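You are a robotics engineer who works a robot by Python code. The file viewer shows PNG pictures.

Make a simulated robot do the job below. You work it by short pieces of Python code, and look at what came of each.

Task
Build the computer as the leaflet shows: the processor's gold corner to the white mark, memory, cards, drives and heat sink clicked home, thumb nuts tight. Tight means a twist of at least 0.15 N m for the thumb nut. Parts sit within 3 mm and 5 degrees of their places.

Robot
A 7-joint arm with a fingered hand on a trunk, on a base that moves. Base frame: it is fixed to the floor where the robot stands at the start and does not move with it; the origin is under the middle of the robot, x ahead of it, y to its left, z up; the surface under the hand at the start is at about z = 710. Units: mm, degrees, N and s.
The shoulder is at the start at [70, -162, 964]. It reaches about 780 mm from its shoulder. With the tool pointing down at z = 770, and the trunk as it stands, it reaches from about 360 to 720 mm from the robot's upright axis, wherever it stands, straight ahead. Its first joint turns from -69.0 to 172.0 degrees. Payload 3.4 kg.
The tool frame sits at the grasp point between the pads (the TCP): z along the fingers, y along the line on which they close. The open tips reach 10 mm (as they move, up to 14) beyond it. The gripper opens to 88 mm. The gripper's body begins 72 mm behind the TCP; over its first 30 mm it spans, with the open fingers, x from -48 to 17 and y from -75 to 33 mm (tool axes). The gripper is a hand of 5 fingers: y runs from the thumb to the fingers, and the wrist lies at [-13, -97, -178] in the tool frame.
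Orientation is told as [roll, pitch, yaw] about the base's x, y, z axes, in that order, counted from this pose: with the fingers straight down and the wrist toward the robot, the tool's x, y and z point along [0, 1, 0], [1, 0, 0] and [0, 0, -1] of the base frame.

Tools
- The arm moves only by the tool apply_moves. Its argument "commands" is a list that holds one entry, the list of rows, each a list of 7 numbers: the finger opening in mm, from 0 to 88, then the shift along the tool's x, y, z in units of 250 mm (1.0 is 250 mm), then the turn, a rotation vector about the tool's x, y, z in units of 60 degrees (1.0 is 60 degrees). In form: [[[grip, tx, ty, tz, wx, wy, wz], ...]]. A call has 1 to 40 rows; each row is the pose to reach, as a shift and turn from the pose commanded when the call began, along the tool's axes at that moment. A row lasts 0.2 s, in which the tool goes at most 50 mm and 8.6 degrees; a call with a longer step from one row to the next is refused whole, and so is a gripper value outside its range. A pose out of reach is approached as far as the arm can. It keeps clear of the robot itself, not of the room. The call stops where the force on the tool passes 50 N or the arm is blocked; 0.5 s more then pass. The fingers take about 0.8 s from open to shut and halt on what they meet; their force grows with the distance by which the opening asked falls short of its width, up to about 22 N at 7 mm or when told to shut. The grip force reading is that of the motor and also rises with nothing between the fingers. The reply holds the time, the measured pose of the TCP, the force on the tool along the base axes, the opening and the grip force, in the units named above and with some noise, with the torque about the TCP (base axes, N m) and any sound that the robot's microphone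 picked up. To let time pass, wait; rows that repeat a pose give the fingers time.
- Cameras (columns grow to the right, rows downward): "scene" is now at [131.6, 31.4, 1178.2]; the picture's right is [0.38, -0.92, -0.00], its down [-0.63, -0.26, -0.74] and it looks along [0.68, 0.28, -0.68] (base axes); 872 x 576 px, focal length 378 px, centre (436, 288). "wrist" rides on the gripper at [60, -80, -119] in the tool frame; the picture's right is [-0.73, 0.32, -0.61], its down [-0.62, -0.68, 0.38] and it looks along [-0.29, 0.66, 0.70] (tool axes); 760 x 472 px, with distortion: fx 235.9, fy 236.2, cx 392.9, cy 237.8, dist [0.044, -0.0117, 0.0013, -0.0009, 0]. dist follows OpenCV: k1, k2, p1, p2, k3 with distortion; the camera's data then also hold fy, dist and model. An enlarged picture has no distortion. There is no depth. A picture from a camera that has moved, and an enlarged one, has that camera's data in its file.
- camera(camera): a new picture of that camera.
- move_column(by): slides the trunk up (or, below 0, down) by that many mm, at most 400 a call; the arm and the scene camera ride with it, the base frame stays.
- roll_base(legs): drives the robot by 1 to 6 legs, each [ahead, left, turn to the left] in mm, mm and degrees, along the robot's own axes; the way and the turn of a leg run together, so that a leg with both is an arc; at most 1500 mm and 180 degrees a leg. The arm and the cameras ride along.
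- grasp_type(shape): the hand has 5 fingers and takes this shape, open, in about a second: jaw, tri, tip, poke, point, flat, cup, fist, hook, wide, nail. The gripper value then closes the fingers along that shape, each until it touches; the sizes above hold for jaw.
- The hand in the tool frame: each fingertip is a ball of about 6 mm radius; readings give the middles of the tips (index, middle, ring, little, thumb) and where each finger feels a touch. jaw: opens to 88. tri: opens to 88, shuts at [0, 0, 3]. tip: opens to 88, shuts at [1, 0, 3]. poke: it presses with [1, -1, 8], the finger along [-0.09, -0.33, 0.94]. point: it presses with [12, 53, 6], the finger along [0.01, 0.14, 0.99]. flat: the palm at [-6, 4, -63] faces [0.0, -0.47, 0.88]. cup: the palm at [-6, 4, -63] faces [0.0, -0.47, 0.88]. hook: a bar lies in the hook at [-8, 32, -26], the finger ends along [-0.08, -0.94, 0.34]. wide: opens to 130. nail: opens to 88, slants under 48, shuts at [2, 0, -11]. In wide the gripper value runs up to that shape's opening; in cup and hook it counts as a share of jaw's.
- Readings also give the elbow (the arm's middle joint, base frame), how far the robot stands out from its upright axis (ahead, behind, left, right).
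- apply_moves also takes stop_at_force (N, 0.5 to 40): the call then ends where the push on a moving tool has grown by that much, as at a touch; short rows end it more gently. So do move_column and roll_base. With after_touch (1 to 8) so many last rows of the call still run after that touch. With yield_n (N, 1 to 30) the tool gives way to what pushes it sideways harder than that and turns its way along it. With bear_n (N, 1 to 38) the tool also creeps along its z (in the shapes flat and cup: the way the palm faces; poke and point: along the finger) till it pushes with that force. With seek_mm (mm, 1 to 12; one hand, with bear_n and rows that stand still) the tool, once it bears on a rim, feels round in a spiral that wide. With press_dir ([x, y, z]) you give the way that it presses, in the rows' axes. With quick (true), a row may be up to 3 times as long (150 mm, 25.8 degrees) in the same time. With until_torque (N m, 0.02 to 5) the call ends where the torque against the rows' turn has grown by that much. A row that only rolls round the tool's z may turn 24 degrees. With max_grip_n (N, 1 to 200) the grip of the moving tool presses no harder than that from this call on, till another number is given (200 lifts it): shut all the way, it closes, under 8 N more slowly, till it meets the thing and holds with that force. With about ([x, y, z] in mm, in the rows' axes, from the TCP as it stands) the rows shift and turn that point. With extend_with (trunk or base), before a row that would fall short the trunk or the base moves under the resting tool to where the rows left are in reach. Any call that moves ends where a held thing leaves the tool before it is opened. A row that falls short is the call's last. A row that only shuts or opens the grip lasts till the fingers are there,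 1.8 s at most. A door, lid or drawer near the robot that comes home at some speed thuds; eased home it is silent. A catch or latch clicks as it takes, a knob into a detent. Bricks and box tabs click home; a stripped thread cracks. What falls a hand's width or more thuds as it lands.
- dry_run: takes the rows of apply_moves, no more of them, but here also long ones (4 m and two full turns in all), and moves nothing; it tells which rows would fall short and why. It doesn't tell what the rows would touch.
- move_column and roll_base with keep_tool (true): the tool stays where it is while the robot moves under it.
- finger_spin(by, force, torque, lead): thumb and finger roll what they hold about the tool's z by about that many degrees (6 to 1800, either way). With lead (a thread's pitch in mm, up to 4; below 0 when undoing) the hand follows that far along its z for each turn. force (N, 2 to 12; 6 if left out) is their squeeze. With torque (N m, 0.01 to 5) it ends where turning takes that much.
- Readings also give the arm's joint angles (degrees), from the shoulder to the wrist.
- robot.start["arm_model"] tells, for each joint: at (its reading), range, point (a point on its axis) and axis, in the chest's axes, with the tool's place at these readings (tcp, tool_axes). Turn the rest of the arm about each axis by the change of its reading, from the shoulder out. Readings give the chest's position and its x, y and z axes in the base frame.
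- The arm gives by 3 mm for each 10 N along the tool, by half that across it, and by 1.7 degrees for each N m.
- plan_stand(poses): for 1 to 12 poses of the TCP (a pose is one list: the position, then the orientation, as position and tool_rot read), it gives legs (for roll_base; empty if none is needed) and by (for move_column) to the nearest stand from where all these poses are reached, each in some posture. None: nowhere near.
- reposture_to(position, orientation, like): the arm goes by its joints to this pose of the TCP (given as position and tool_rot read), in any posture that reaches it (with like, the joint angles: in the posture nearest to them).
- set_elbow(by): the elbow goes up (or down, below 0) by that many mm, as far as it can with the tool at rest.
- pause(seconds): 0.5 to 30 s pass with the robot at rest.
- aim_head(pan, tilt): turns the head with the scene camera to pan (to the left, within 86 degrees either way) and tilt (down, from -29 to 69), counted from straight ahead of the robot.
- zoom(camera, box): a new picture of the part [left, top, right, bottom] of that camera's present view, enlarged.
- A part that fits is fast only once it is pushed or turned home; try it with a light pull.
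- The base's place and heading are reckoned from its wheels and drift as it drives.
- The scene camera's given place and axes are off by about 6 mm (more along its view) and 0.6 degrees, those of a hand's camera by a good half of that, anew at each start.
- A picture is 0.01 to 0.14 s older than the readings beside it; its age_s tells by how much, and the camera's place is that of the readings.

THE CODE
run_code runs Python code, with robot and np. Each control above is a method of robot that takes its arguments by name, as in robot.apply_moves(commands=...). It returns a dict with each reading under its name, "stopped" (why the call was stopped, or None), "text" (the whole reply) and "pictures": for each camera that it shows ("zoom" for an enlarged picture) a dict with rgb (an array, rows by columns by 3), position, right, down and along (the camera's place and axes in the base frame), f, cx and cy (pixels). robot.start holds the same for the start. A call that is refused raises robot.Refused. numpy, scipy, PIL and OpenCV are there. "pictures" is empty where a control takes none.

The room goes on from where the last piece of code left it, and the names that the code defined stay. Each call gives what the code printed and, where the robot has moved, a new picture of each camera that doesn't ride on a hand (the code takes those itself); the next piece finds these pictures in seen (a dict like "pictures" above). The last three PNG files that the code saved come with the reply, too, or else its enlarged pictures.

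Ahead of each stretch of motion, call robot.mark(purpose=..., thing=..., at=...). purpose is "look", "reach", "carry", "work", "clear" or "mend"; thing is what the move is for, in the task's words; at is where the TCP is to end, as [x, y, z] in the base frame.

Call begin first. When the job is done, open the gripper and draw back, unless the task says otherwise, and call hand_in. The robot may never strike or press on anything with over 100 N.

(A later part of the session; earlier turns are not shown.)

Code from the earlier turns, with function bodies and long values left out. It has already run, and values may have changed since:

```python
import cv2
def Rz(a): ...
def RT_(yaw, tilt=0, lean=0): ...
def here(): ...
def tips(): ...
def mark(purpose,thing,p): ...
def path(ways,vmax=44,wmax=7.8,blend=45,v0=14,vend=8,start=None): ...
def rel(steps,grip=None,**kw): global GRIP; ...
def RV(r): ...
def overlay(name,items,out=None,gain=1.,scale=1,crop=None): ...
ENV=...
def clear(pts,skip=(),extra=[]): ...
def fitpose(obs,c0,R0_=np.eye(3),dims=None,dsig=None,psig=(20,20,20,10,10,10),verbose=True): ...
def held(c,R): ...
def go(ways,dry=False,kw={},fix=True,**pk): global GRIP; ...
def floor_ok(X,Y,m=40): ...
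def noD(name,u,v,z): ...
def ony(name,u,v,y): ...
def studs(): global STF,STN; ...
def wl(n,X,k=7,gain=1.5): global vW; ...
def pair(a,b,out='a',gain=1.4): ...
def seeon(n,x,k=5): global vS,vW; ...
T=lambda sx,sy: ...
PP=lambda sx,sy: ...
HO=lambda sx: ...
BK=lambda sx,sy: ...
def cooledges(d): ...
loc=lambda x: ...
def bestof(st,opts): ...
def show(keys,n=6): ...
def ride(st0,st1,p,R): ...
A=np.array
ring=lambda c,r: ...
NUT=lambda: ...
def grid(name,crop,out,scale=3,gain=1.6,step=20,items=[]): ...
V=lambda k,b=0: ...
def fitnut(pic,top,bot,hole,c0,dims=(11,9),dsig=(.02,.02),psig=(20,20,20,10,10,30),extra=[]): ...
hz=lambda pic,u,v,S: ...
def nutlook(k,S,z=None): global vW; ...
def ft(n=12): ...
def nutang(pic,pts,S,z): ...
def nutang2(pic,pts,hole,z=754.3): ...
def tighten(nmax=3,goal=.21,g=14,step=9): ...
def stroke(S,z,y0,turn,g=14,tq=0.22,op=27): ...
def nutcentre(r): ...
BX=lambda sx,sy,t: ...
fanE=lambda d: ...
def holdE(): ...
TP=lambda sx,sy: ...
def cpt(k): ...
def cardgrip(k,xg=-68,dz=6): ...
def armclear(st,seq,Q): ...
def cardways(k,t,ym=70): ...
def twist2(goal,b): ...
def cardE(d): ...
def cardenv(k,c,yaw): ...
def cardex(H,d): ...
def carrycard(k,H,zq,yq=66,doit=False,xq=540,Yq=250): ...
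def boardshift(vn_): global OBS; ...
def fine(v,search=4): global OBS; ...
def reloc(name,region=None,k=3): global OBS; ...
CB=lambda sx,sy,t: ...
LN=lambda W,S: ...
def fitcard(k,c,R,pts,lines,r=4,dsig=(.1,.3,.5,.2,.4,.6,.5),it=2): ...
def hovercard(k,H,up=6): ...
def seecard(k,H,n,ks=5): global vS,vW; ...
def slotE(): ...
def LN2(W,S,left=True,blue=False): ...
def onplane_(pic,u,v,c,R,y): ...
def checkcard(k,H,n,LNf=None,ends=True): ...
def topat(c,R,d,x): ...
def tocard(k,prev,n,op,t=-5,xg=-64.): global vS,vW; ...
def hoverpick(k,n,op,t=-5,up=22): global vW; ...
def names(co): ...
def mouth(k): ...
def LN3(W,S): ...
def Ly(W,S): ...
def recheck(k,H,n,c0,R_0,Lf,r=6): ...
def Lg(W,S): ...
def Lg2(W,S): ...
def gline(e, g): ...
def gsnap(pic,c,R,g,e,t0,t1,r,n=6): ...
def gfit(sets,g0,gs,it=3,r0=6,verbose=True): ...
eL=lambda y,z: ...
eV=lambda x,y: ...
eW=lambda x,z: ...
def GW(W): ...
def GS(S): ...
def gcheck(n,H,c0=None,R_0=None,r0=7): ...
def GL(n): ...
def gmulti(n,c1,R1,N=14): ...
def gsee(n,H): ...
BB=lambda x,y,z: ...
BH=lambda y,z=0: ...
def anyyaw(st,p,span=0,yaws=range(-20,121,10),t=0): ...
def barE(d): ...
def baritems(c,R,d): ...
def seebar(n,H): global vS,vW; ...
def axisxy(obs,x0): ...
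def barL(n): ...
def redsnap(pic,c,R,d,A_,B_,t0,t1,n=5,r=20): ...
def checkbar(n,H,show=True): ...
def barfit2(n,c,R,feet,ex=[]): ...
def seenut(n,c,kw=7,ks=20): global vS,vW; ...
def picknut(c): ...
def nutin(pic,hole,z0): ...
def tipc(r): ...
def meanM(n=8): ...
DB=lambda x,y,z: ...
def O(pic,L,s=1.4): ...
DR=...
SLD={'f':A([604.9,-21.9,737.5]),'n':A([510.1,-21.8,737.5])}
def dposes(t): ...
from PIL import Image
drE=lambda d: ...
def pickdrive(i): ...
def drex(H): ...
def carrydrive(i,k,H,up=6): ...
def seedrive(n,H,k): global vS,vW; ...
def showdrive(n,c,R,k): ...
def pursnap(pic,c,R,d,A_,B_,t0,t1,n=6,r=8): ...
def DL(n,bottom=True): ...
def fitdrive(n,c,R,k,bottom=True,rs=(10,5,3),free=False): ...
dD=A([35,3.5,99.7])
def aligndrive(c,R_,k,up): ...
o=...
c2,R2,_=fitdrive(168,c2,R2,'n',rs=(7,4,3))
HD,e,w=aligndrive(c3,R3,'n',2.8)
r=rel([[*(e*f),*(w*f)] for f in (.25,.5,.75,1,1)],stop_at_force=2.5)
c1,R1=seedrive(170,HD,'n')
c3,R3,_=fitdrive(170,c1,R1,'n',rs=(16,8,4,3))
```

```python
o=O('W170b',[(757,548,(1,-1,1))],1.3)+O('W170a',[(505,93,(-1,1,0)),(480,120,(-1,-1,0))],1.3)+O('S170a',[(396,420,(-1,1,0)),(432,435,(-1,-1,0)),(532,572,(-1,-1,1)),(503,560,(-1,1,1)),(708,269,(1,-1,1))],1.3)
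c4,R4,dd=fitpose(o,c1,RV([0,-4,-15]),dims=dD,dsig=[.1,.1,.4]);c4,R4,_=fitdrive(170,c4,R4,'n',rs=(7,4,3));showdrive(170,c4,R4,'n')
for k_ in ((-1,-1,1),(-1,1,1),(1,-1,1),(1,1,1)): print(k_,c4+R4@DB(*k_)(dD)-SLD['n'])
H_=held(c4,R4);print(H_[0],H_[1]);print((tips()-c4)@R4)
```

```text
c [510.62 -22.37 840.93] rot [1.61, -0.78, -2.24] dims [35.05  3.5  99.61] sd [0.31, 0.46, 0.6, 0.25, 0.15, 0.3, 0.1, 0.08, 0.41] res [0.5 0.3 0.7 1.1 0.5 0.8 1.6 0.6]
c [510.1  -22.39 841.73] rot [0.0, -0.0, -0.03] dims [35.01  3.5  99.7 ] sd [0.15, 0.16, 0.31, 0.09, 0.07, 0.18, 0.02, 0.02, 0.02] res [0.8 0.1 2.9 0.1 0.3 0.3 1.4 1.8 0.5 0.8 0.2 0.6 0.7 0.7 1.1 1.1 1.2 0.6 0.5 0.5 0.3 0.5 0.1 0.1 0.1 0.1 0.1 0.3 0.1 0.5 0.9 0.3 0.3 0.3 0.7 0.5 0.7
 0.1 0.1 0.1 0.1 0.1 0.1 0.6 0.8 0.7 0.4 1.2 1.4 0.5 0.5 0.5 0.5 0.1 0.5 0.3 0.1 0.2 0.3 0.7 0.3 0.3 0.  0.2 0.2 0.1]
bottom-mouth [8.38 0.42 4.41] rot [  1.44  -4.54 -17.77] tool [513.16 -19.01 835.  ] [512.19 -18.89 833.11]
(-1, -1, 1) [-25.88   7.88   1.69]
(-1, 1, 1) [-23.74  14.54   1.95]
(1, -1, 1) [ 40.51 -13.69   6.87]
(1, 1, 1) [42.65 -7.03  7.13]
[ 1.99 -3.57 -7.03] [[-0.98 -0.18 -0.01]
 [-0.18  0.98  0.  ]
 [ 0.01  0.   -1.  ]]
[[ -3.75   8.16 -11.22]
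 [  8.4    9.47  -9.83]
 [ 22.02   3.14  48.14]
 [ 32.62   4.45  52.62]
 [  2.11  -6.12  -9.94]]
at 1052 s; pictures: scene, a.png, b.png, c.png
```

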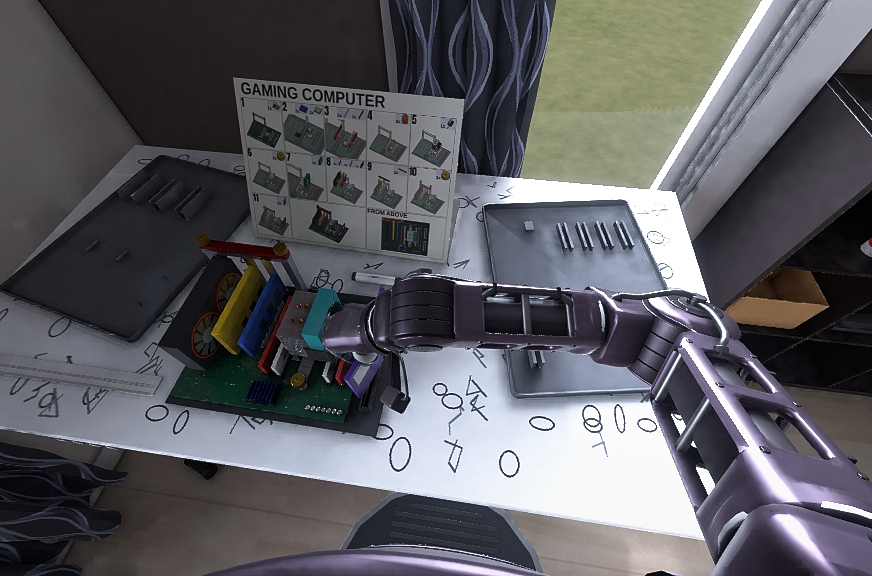

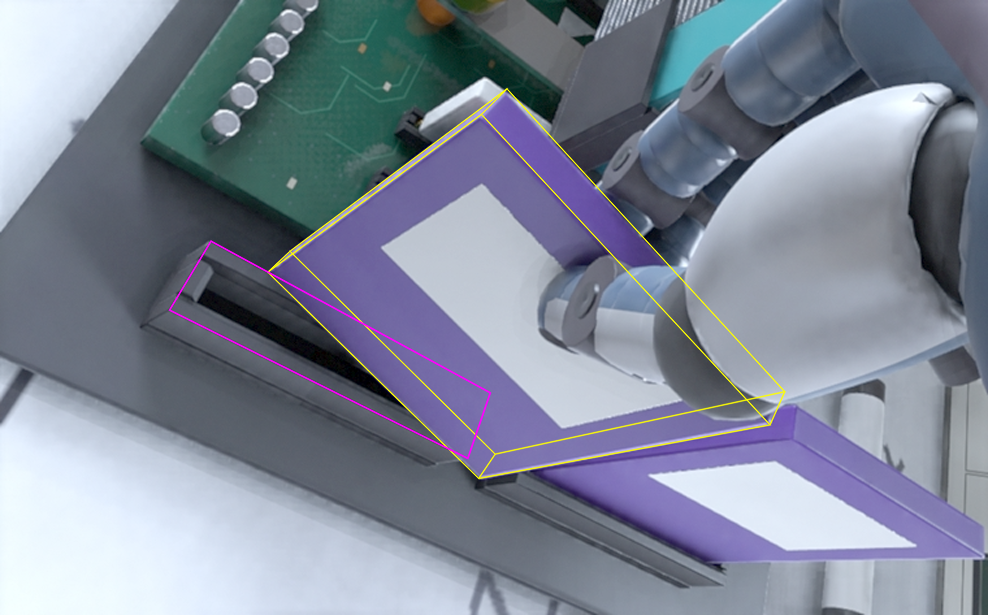

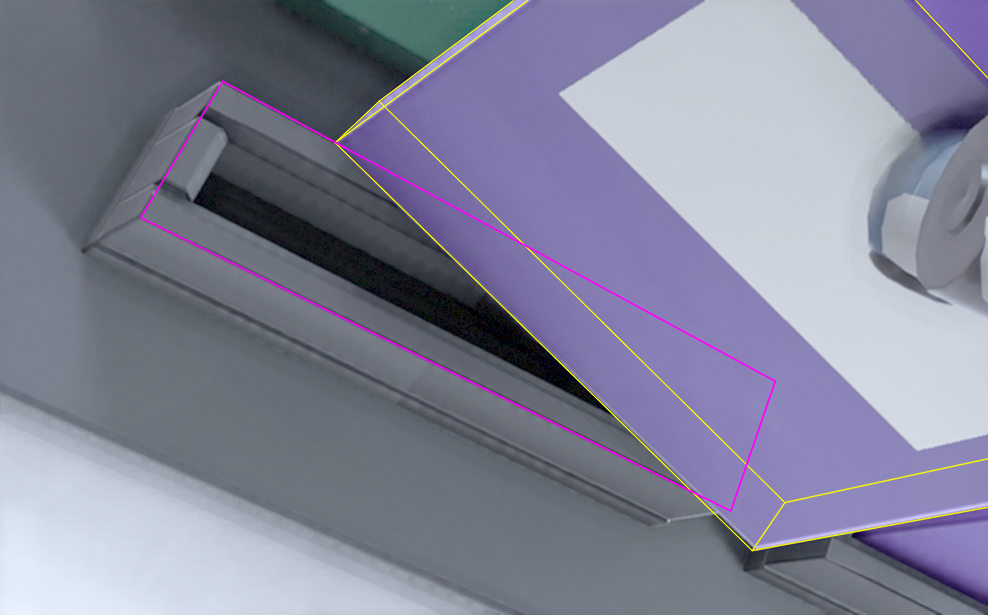

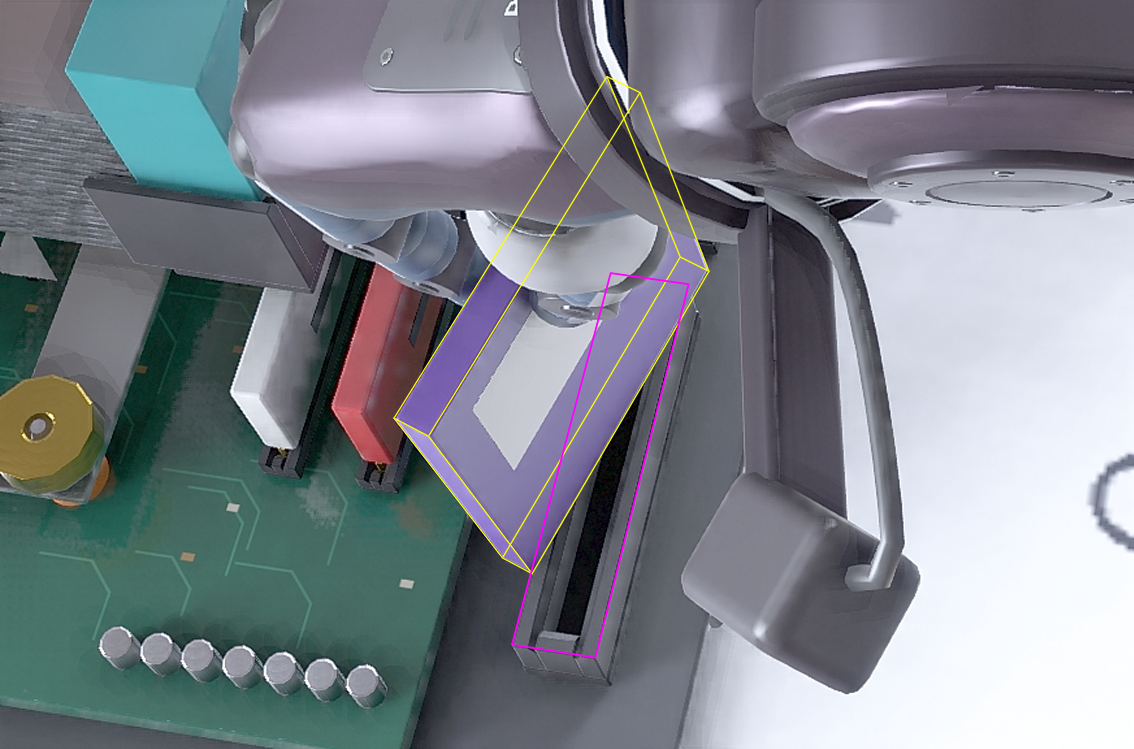

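```python
HD,e,w=aligndrive(c4,R4,'n',3.6)
mark('mend','drive',here()[0]+e)
r=rel([[*(e*[f,f,f]+[0,0,1.5*np.sin(np.pi*f)]),*(w*f)] for f in (.1,.25,.42,.6,.77,.92,1,1)],stop_at_force=2.5,max_grip_n=14);print(r['fingertips'])
c1,R1=seedrive(171,HD,'n');c3,R3,_=fitdrive(171,c1,R1,'n',rs=(16,8,4,3));showdrive(171,c3,R3,'n')
```

```text
[-1.92  1.34 -0.74] [-1.44  4.54 17.77]
t1054.4 p [511.16 -16.59 831.8 ] rpy [ -0.1   -0.2  100.12] F [-0.11  0.57  0.  ] M [-0.01, 0.01, 0.0] w 0.0 gf 13.8 q [64, 13, -86, 110, 68, -59, -5] | touch: [[4.0, 1.2, 3.5], [-7.4, 2.0, 2.9], -, -, [-1.7, -5.5, 3.6]] ; joints allow a turn about the tool's z of: [50.0, -100.0]
[[4.2, 3.8, 3.2], [-7.2, 6.6, 2.9], [-20.6, -4.3, -55.0], [-31.3, -4.9, -59.4], [-0.8, -8.7, 2.3]]
S171 board 20 table 26 med 0.15 d [-0.02, 0.02, -0.01, -0.03, 0.01, 0.02]
W171 board 13 table 10 med 0.34 d [0.15, 0.21, -0.1, -0.0, 0.04, -0.07]
c [512.59 -14.56 827.68] rot [-0.16, -0.2, -0.0] dims [35.   3.5 99.7] sd [0.21, 0.58, 0.78, 0.26, 0.16, 0.48, 0.02, 0.02, 0.02] res [1.1 0.4 0.  0.4 1.  0.  0.2 1.  1.3 1.4 0.  1.2 2.  1.4 0.8 0.  0.7 1.2 0.1 0.2 0.2 0.4 0.3]
bottom-mouth [ 0.35  2.08 -9.84] rot [-2.81  1.42  2.38] tool [511.21 -16.61 831.8 ] [509.57 -17.88 831.59]
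at 1055 s; pictures: scene, a.png, b.png, c.png
```

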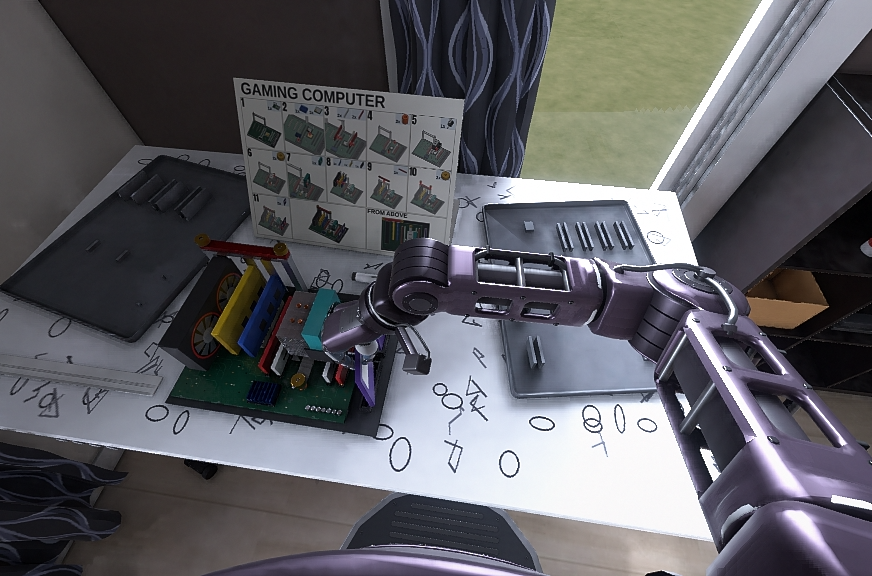

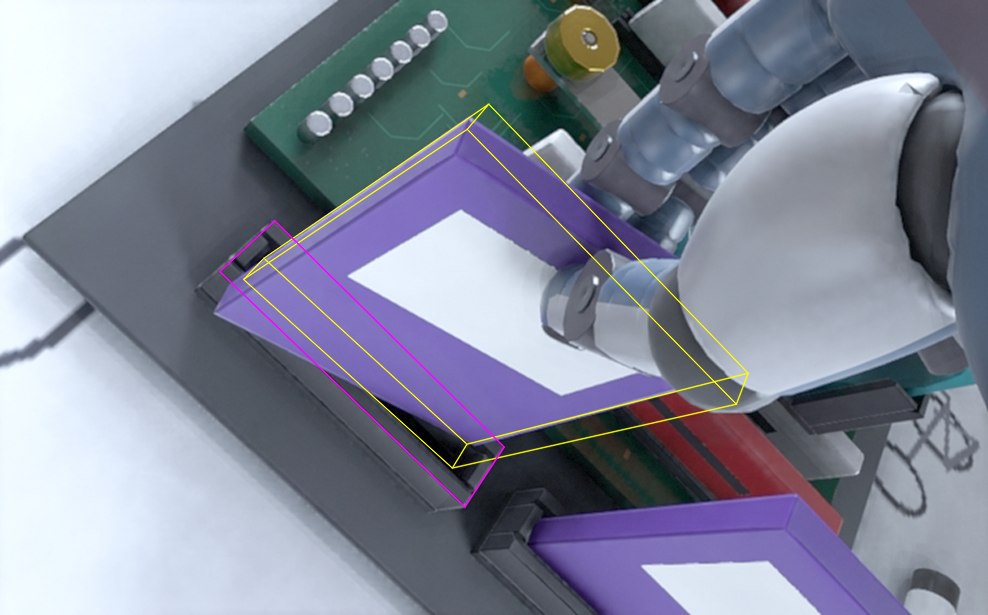

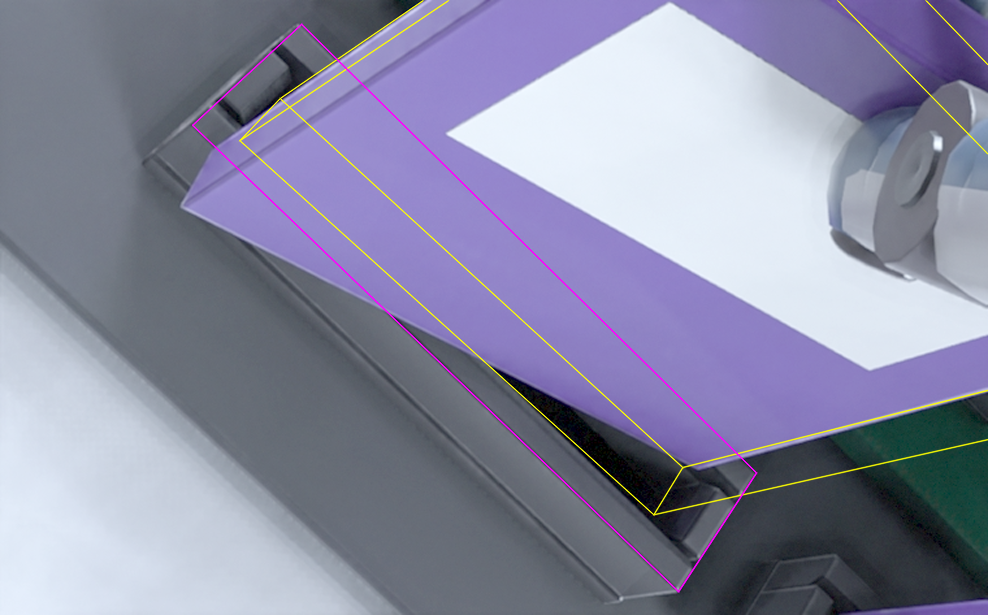

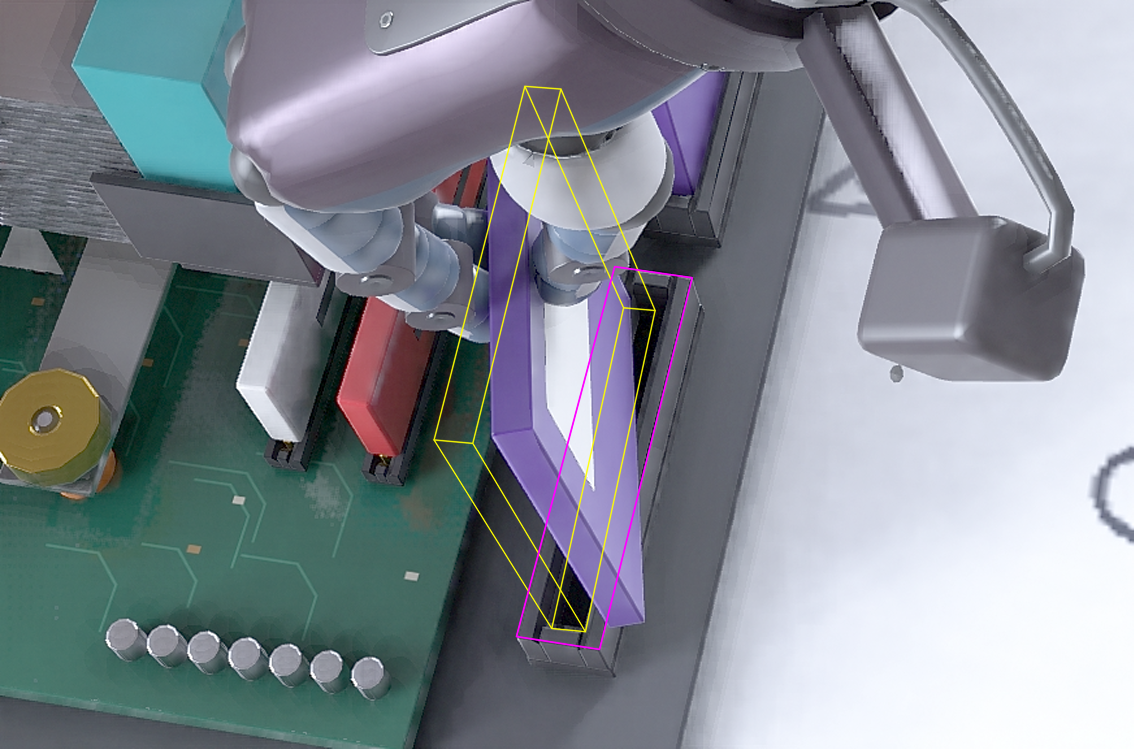

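```python
import time
ims=[]
for i in range(6):
    q=robot.zoom(camera='wrist',box=[240,120,540,306]);ims.append(cv2.resize(q['pictures']['zoom']['rgb'],(456,283)));time.sleep(.25)
Image.fromarray(np.vstack([np.hstack(ims[:3]),np.hstack(ims[3:])])).save('a.png')
o=O('W171b',[(181,207,(-1,-1,1)),(212,150,(-1,1,1)),(694,470,(1,-1,1))],1.3)+O('W171a',[(472,117,(-1,1,0)),(456,153,(-1,-1,0))],1.3)+O('S171a',[(492,435,(-1,1,0)),(532,429,(-1,-1,0)),(645,622,(-1,-1,1)),(611,628,(-1,1,1))],1.3)
c4,R4,dd=fitpose(o,c1,RV([0,0,15]),dims=dD,dsig=[.1,.1,.4]);c4,R4,_=fitdrive(171,c4,R4,'n',rs=(7,4,3))
H_=held(c4,R4);print(H_[0],H_[1]);print((tips()-c4)@R4)
for k_ in ((-1,-1,1),(-1,1,1),(1,-1,1),(1,1,1)): print(k_,c4+R4@DB(*k_)(dD)-SLD['n'])
```

```text
c [510.16 -19.12 839.45] rot [-3.48, 1.33, 1.39] dims [34.93  3.49 99.67] sd [0.18, 0.35, 0.51, 0.16, 0.1, 0.22, 0.11, 0.07, 0.38] res [0.5 0.4 0.8 0.1 0.4 0.4 0.4 0.8 0.9]
c [509.94 -19.1  839.47] rot [0.02, -0.01, -0.0] dims [35.   3.5 99.7] sd [0.11, 0.15, 0.26, 0.08, 0.08, 0.11, 0.02, 0.02, 0.02] res [0.5 0.6 0.6 0.7 0.4 0.8 0.5 0.1 2.4 0.8 1.2 0.1 0.  0.4 0.8 1.2 0.8 0.4 0.4 0.4 0.4 0.2 0.4 0.4 0.1 0.1 0.2 0.2 0.2 0.2 0.3 0.5 0.4 0.4 0.2 0.2 0.4
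 0.4 0.4 0.9 0.9 0.8 0.5 0.6 0.8 0.6 0.8 0.6 0.5 0.2 0.  0.9 0.2 1.2 0.  0.  0.  0.  0.  0.  0.4 0.1 0.  0.  0.3 0.7 0.8 0.8 0.8 0.9 0.6 1. ]
bottom-mouth [-1.94 -3.57  2.01] rot [-3.28  1.65 16.46] tool [511.21 -16.61 831.8 ] [509.57 -17.88 831.59]
[ 1.68 -2.2  -7.68] [[-0.99  0.11 -0.03]
 [ 0.11  0.99  0.06]
 [ 0.04  0.06 -1.  ]]
[[ -1.45   6.84 -10.58]
 [ 10.17   8.36  -9.75]
 [ 20.09  -7.14  47.8 ]
 [ 30.48  -9.14  52.5 ]
 [  2.15  -6.16 -10.27]]
(-1, -1, 1) [-34.54 -16.71   3.47]
(-1, 1, 1) [-36.51 -10.01   3.1 ]
(1, -1, 1) [32.62  2.87  0.92]
(1, 1, 1) [30.65  9.58  0.56]
at 1055 s; pictures: scene, a.png
```

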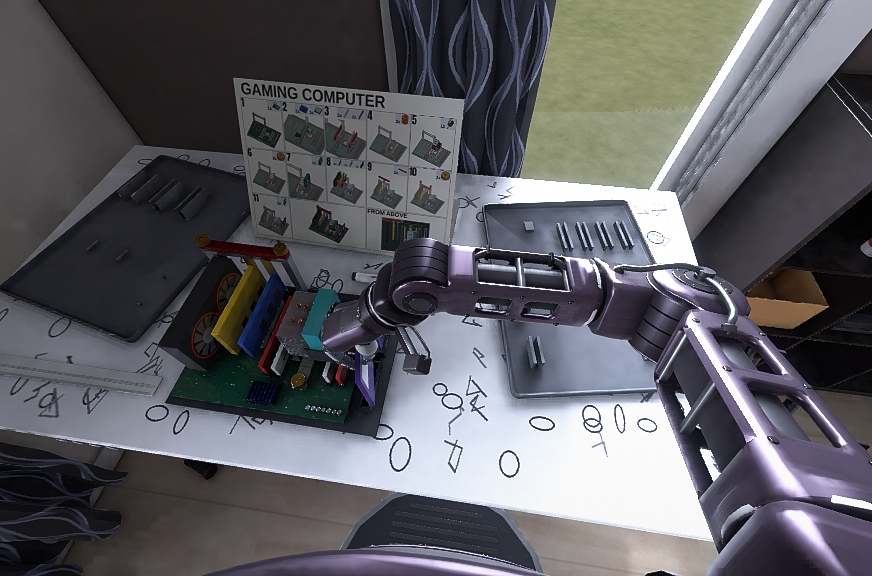

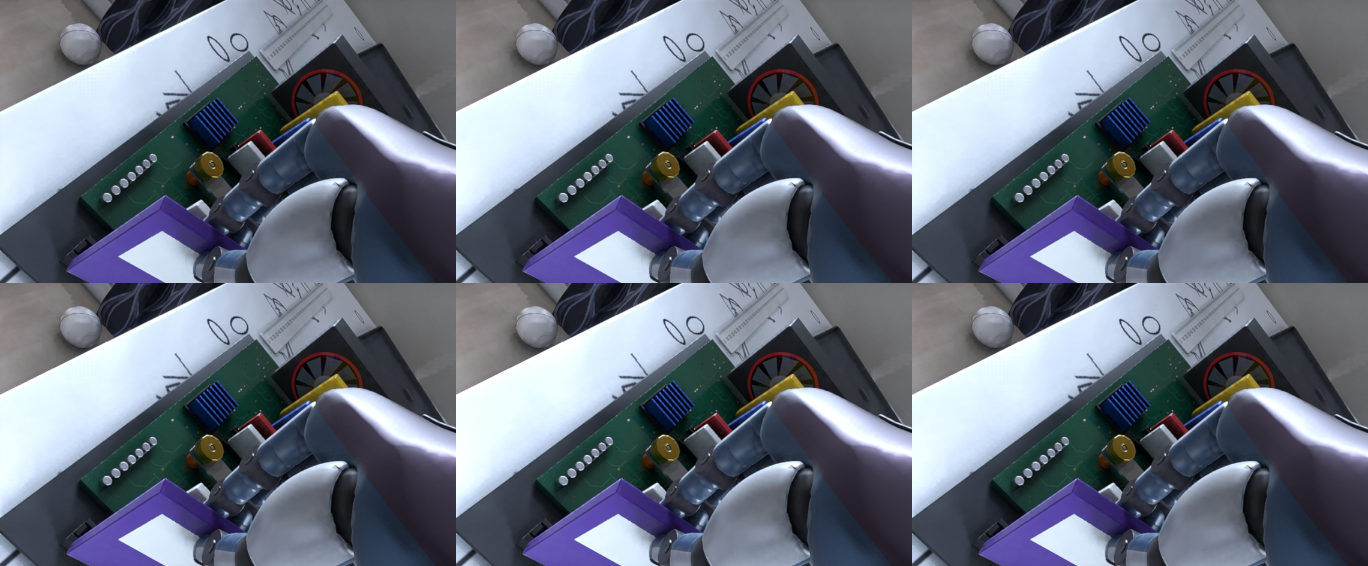

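```python
HD,e,w=aligndrive(c4,R4,'n',3.2)
r=rel([[*(e*[f,f,f]+[0,0,2.5*np.sin(np.pi*f)**.5]),*(w*f)] for f in (.04,.2,.4,.6,.78,.92,1,1)],stop_at_force=2.5);print(r['fingertips'])
c1,R1=seedrive(172,HD,'n');c3,R3,_=fitdrive(172,c1,R1,'n',rs=(16,8,4,3));showdrive(172,c3,R3,'n')
```

```text
[ 0.86 -2.53  1.58] [  3.28  -1.65 -16.46]
t1056.6 p [511.24 -19.8  834.  ] rpy [-1.9  -3.5  84.22] F [-0.25  0.2   0.5 ] M [0.0, -0.02, 0.0] w 0.8 gf 13.6 q [59, 16, -85, 119, 49, -62, 17] | touch: [[8.4, 1.8, 2.9], [-10.2, 1.9, 2.6], -, -, [-0.4, -5.8, 2.9]] ; joints allow a turn about the tool's z of: [30.0, -130.0]
[[8.2, 4.2, 3.7], [-8.7, 6.2, 2.9], [-20.6, -4.3, -55.0], [-31.3, -4.9, -59.4], [-0.7, -9.3, 2.7]]
S172 board 20 table 26 med 0.16 d [-0.03, 0.02, 0.01, -0.03, 0.01, 0.02]
W172 board 16 table 10 med 0.47 d [-0.21, -0.03, -0.38, 0.03, -0.0, 0.13]
c [509.38 -23.46 840.61] rot [0.02, 0.01, 0.0] dims [35.   3.5 99.7] sd [0.14, 0.17, 0.32, 0.08, 0.08, 0.12, 0.02, 0.02, 0.02] res [0.9 0.8 0.4 0.8 0.4 0.  0.5 0.8 0.5 0.5 1.1 1.8 0.3 0.7 0.7 0.8 0.8 0.9 0.6 0.4 0.4 0.4 0.4 0.4 0.2 0.  1.7 0.2 0.1 0.1 0.3 0.4 0.4 0.4 0.6 0.8 0.8
 1.  0.8 0.8 0.  0.2 0.2 0.2 0.2 0.2 0.2 0.1 0.3 0.3 1.1 0.6 0.2 0.  0.1 0.3 0.5 0.1 0.9 0.8 0.6 0.5 0.5 0.3 0.5 0.7 0.7 0.3 0.5 0.4]
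bottom-mouth [-0.75  1.63  3.01] rot [ 2.03  0.16 -0.35] tool [511.17 -19.83 834.  ] [511.19 -19.99 833.58]
at 1057 s; pictures: scene, a.png, b.png, c.png
```

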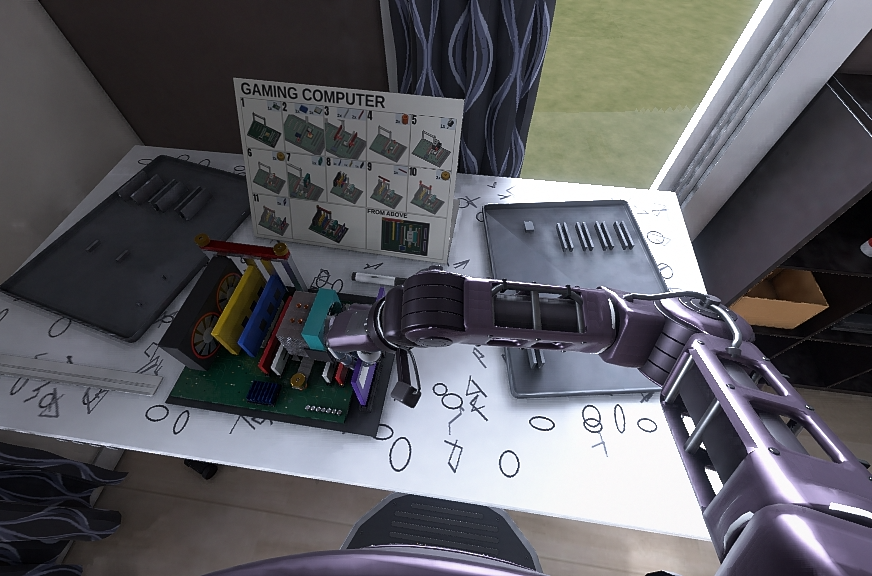

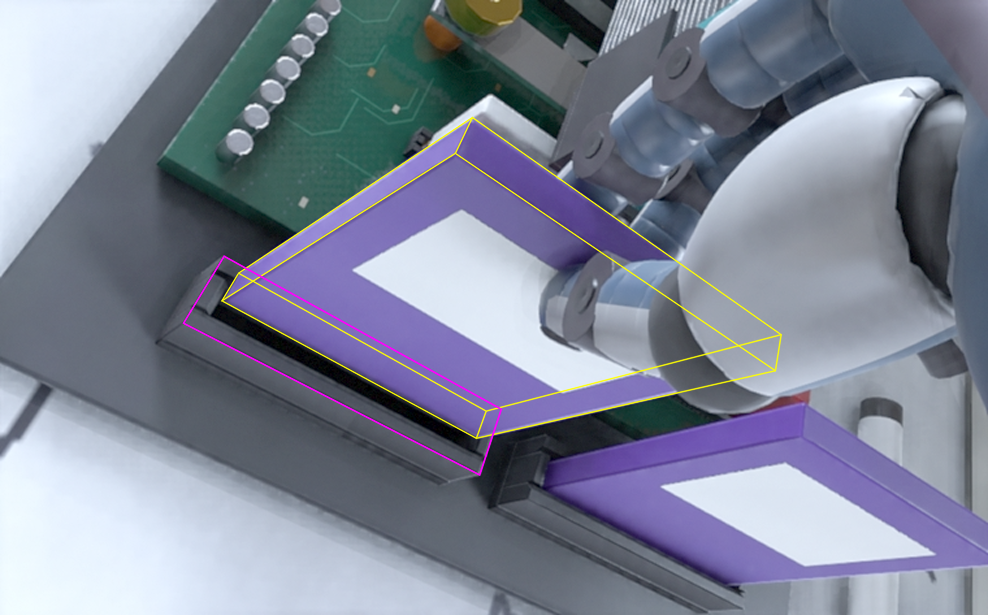

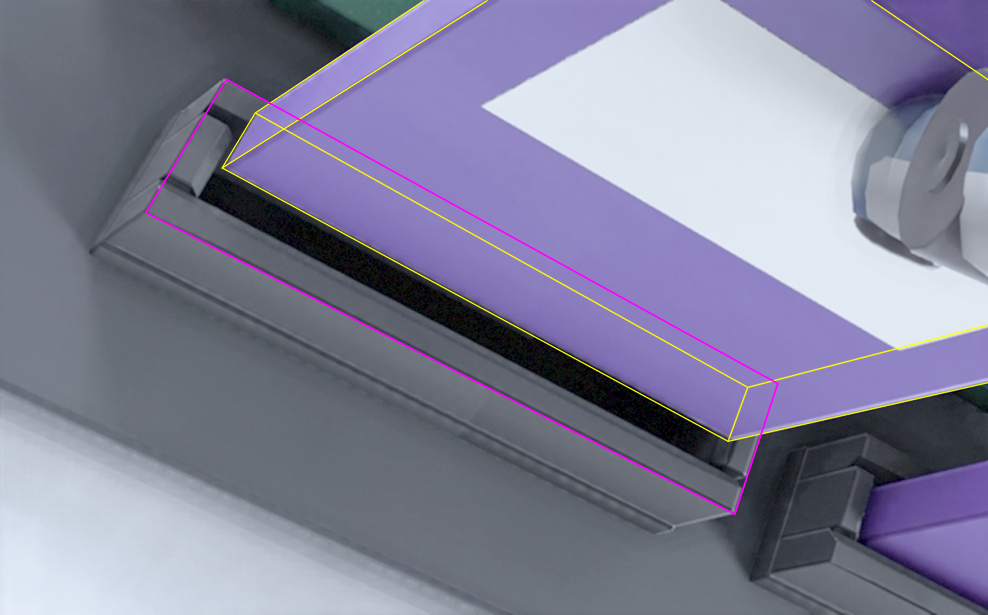

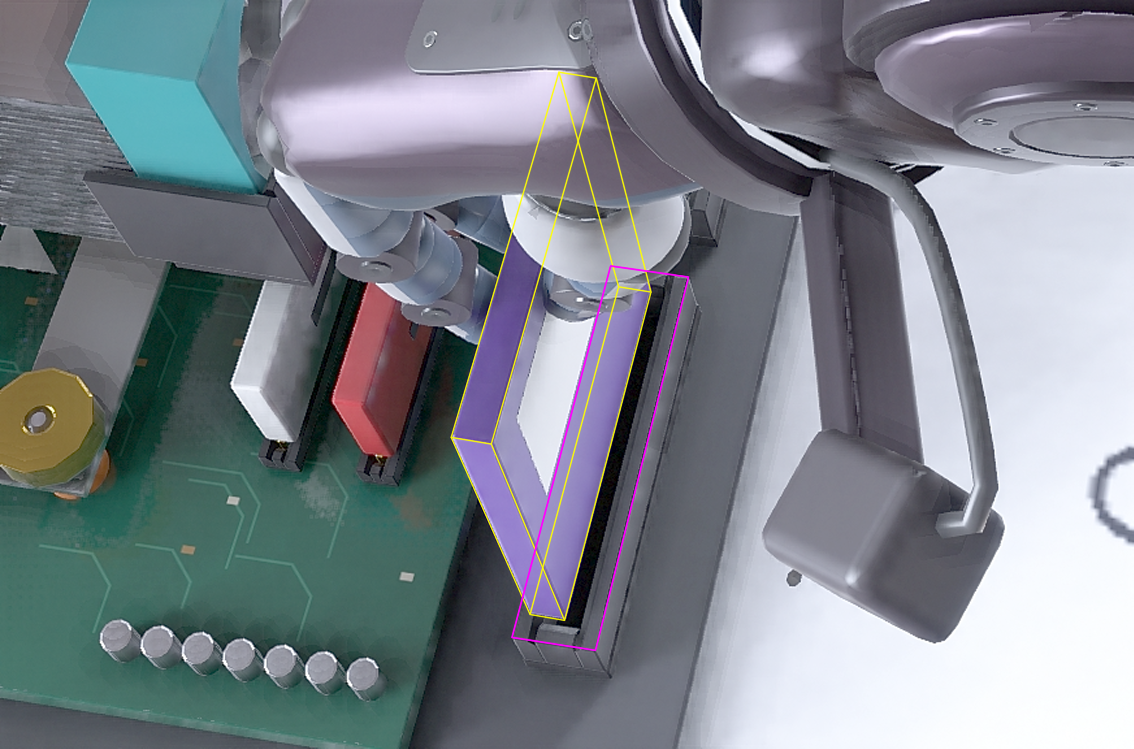

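```python
HD,e,w=aligndrive(c3,R3,'n',0)
mark('work','drive',here()[0]-[0,0,16])
r=rel([[e[0],e[1],-1.4*i,*w] for i in range(0,17)],stop_at_force=5)
c1,R1=seedrive(173,HD,'n');print('pred',c1+R1@[0,0,-dD[2]]-SLD['n']);c4,R4,_=fitdrive(173,c1,R1,'n',bottom=False,rs=(14,7,4,3));showdrive(173,c4,R4,'n')
```

```text
[ 0.48  1.67 -3.06] [-2.03 -0.16  0.35]
t1060.4 p [510.7  -18.18 816.6 ] rpy [-2.4  -1.6  84.31] F [ 0.84 -0.62  0.1 ] M [-0.0, 0.02, -0.01] w 0.1 gf 13.8 q [58, 14, -86, 116, 48, -62, 16] | touch: [[7.2, -0.1, 3.5], [-7.7, 2.1, 2.7], -, -, [1.2, -6.1, 2.9]] ; joints allow a turn about the tool's z of: [30.0, -120.0] ; heard: snap ; stopped in row 16: the force on the tool changed by as much as was asked; the commanded pose now lies on the row's line, as far along as the tool got
S173 board 20 table 25 med 0.13 d [-0.02, 0.02, -0.01, -0.02, 0.01, 0.02]
W173 board 16 table 10 med 0.24 d [-0.32, -0.02, -0.28, 0.05, -0.05, 0.05]
pred [ -0.79   0.11 -14.35]
c [509.71 -21.81 824.35] rot [0.13, -0.07, -0.08] dims [35.   3.5 99.7] sd [0.15, 0.2, 0.36, 0.29, 0.19, 0.2, 0.02, 0.02, 0.02] res [0.4 0.4 0.  0.  0.  0.9 0.5 0.4 0.1 0.4 0.3 0.3 0.5 0.2 0.7 0.8 0.9 1.  0.9 0.7 0.6 0.6 0.6 0.3 0.2 0.2 0.2 0.  0.  0.  0.2 0.4 0.4 0.5 0.2 0.2 0.2
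 0.  0.2 0.4 0.2 0.4 0.5 0.5 0.3 0.3 0.3 0.3]
bottom-mouth [  0.03   0.23 -13.31] rot [ 0.27 -0.11 -0.58] tool [510.63 -18.2  816.6 ] [511.75 -17.98 816.91]
at 1060 s; pictures: scene, a.png, b.png, c.png
```

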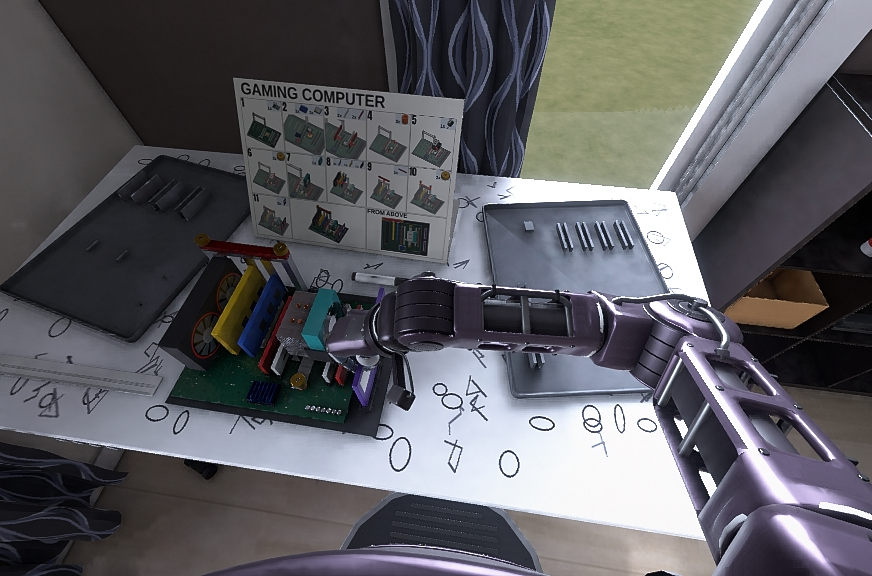

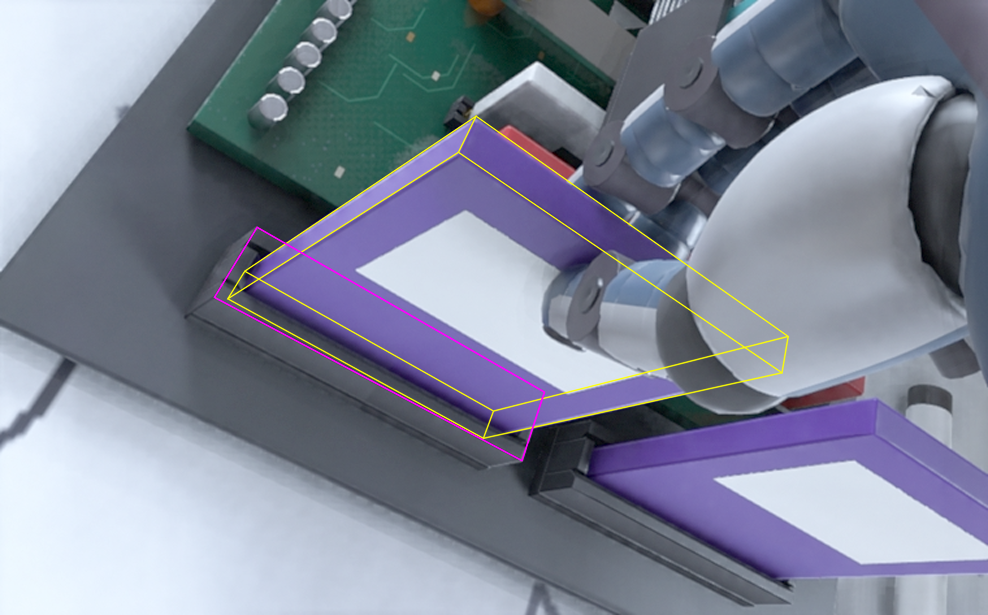

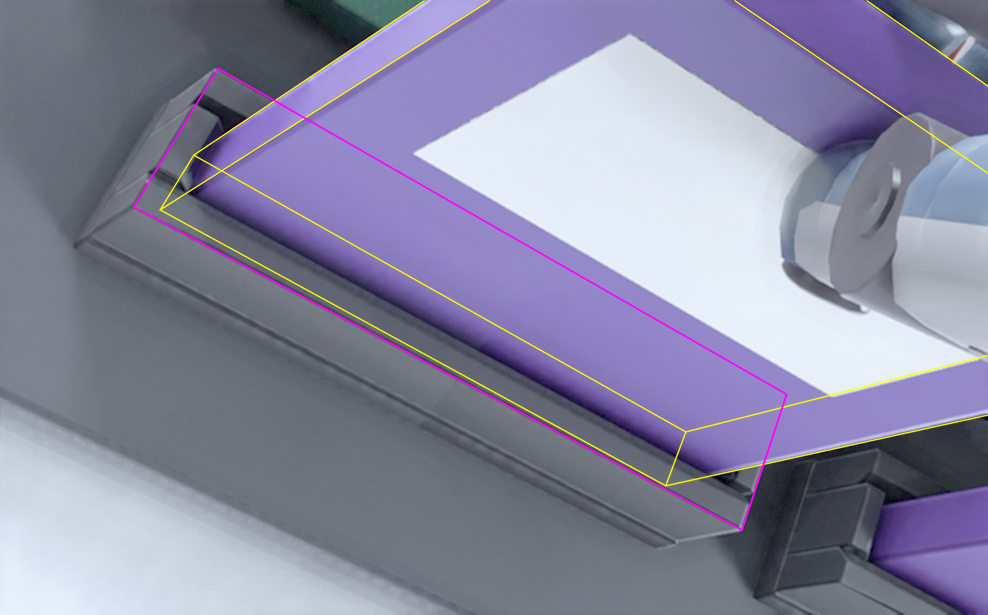

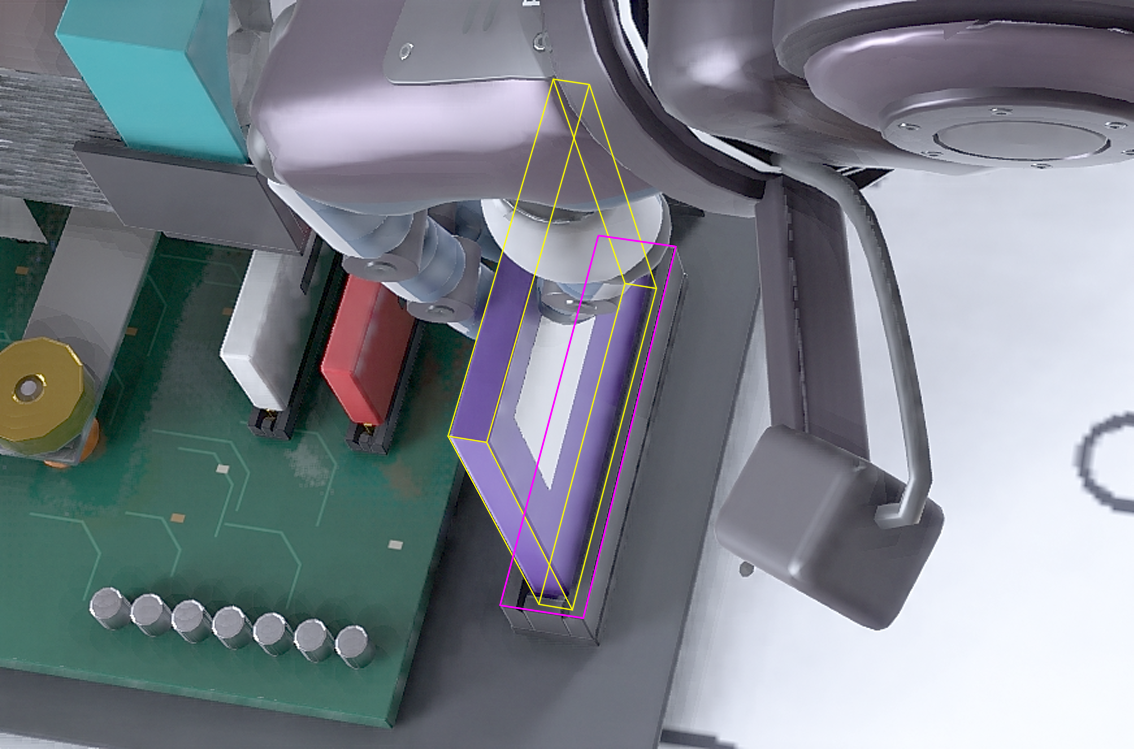

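```python
z0=here()[0][2];mark('work','drive',here()[0])
r=rel([[0,0,1.2*i] for i in range(1,8)],stop_at_force=3.5);print(here()[0][2]-z0)
c1,R1=seedrive(174,HD,'n');c5,R5,_=fitdrive(174,c4,R4,'n',bottom=False,rs=(10,6,4,3));overlay('W174a',[(c5,R5,drE(dD))],'a',1.6,1.0)
p0,R_=here();ENV['d2']=([509.8,-21.8,724],0,[70,7,101])
pe=A([540,-215,900.]);w=[(p0+[0,0,36],R_,26),(pe,RT_(80,0),60)];print(clear(path(w,blend=14),skip=('d2',)));go(w,dry=True,blend=14,v0=8)
```

```text
t1061.5 p [510.5  -18.26 816.8 ] rpy [-2.4  -1.6  84.31] F [ 1.8  -0.32 -0.5 ] M [0.02, 0.05, 0.01] w 0.1 gf 14.4 q [58, 14, -86, 116, 48, -63, 16] | touch: [[7.3, -0.3, 4.2], [-6.8, 2.0, 2.8], -, -, [1.5, -6.6, 3.3]] ; joints allow a turn about the tool's z of: [30.0, -120.0] ; stopped in row 3: the force on the tool changed by as much as was asked; the commanded pose now lies on the row's line, as far along as the tool got
0.1999999999999318
S174 board 20 table 25 med 0.15 d [-0.04, 0.02, 0.02, -0.02, 0.01, 0.01]
W174 board 16 table 10 med 0.23 d [-0.32, -0.02, -0.28, 0.05, -0.05, 0.05]
c [509.78 -21.71 824.1 ] rot [0.01, -0.04, -0.02] dims [35.   3.5 99.7] sd [0.15, 0.2, 0.36, 0.3, 0.2, 0.2, 0.02, 0.02, 0.02] res [0.3 0.2 0.2 0.2 0.2 1.2 0.5 0.1 0.2 0.1 0.1 0.2 0.4 0.4 0.4 0.8 0.8 1.2 0.8 0.8 0.6 0.7 0.5 0.3 0.4 0.4 0.6 0.4 0.7 0.3 0.2 0.4 0.4 0.6 0.  0.4 0.2
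 0.1 0.3 0.5 0.3 0.3 0.5 0.5 0.5 0.5 0.5 0.3]
bottom-mouth [ -0.16   0.05 -13.56] rot [ 0.11  0.04 -0.53] tool [510.44 -18.27 816.8 ] [511.69 -17.99 817.31]
{'fan': (29, 10)}
8 rows: every row is in reach
at 1062 s; pictures: scene, a.png
```

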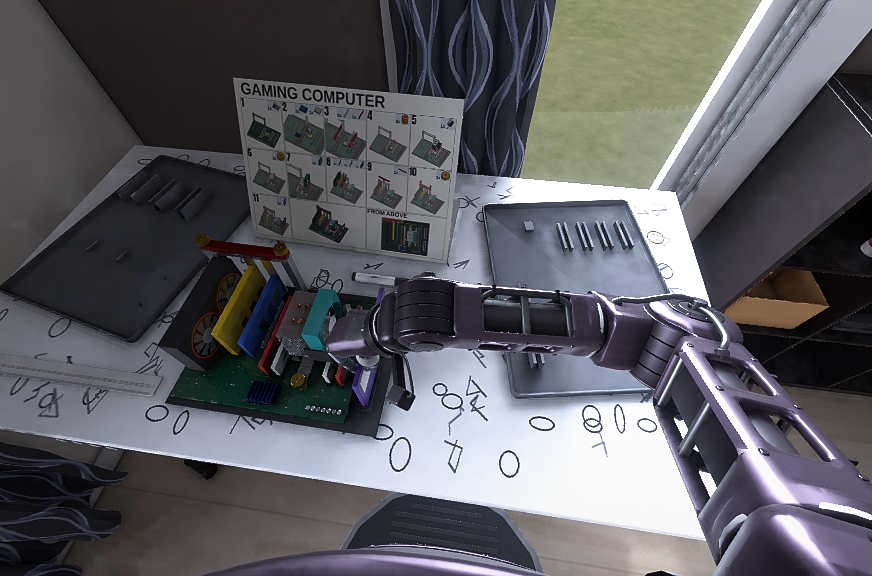

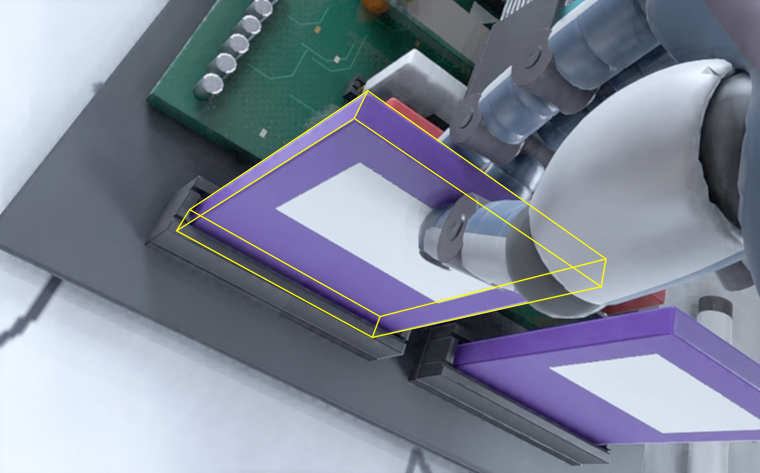

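```python
mark('clear','drive',pe);rel([[0,0,0]],grip=24)
p0,R_=here();w=[(p0+[0,0,36],R_,26),(pe,RT_(80,0),70)];r=go(w,blend=14,v0=8)
vS=reloc('S175',(0,100,872,576));fine(vS)
def sv(box,name):
    q=robot.zoom(camera='scene',box=box);Image.fromarray(np.clip(255*(q['pictures']['zoom']['rgb']/255.)**.75,0,255).astype(np.uint8)).resize((1308,864),Image.LANCZOS).save(name+'.png')
sv([140,230,440,428],'a');sv([365,205,445,258],'b');sv([290,195,380,254],'c')
```

```text
t1062.8 p [511.35 -18.39 817.2 ] rpy [-2.4  -1.6  84.31] F [1.18 0.32 0.6 ] M [0.01, 0.01, -0.01] w 25.1 gf 0.1 q [58, 14, -86, 116, 48, -63, 16] | mean force: [0.54, 0.12, -0.03] ; joints allow a turn about the tool's z of: [30.0, -120.0]
t1064.9 p [ 539.37 -214.06  900.7 ] rpy [ 0.2  -0.2  80.11] F [ 0.25 -0.2   0.7 ] M [0.0, 0.03, -0.02] w 69.5 gf 0.1 q [66, 52, -73, 134, 78, -61, -1] | joints allow a turn about the tool's z of: [30.0, -190.0]
S175 board 20 table 29 med 0.12 d [-0.01, 0.01, 0.0, -0.02, 0.01, 0.01]
base [ 192.76 -173.84    0.71] tool [ 539.37 -214.07  900.7 ] [ 0.2  -0.2  80.11]
S175 board 20 table 29 med 0.13 d [-0.0, 0.01, -0.0, -0.02, 0.01, 0.01]
at 1065 s; pictures: scene, a.png, b.png, c.png
```

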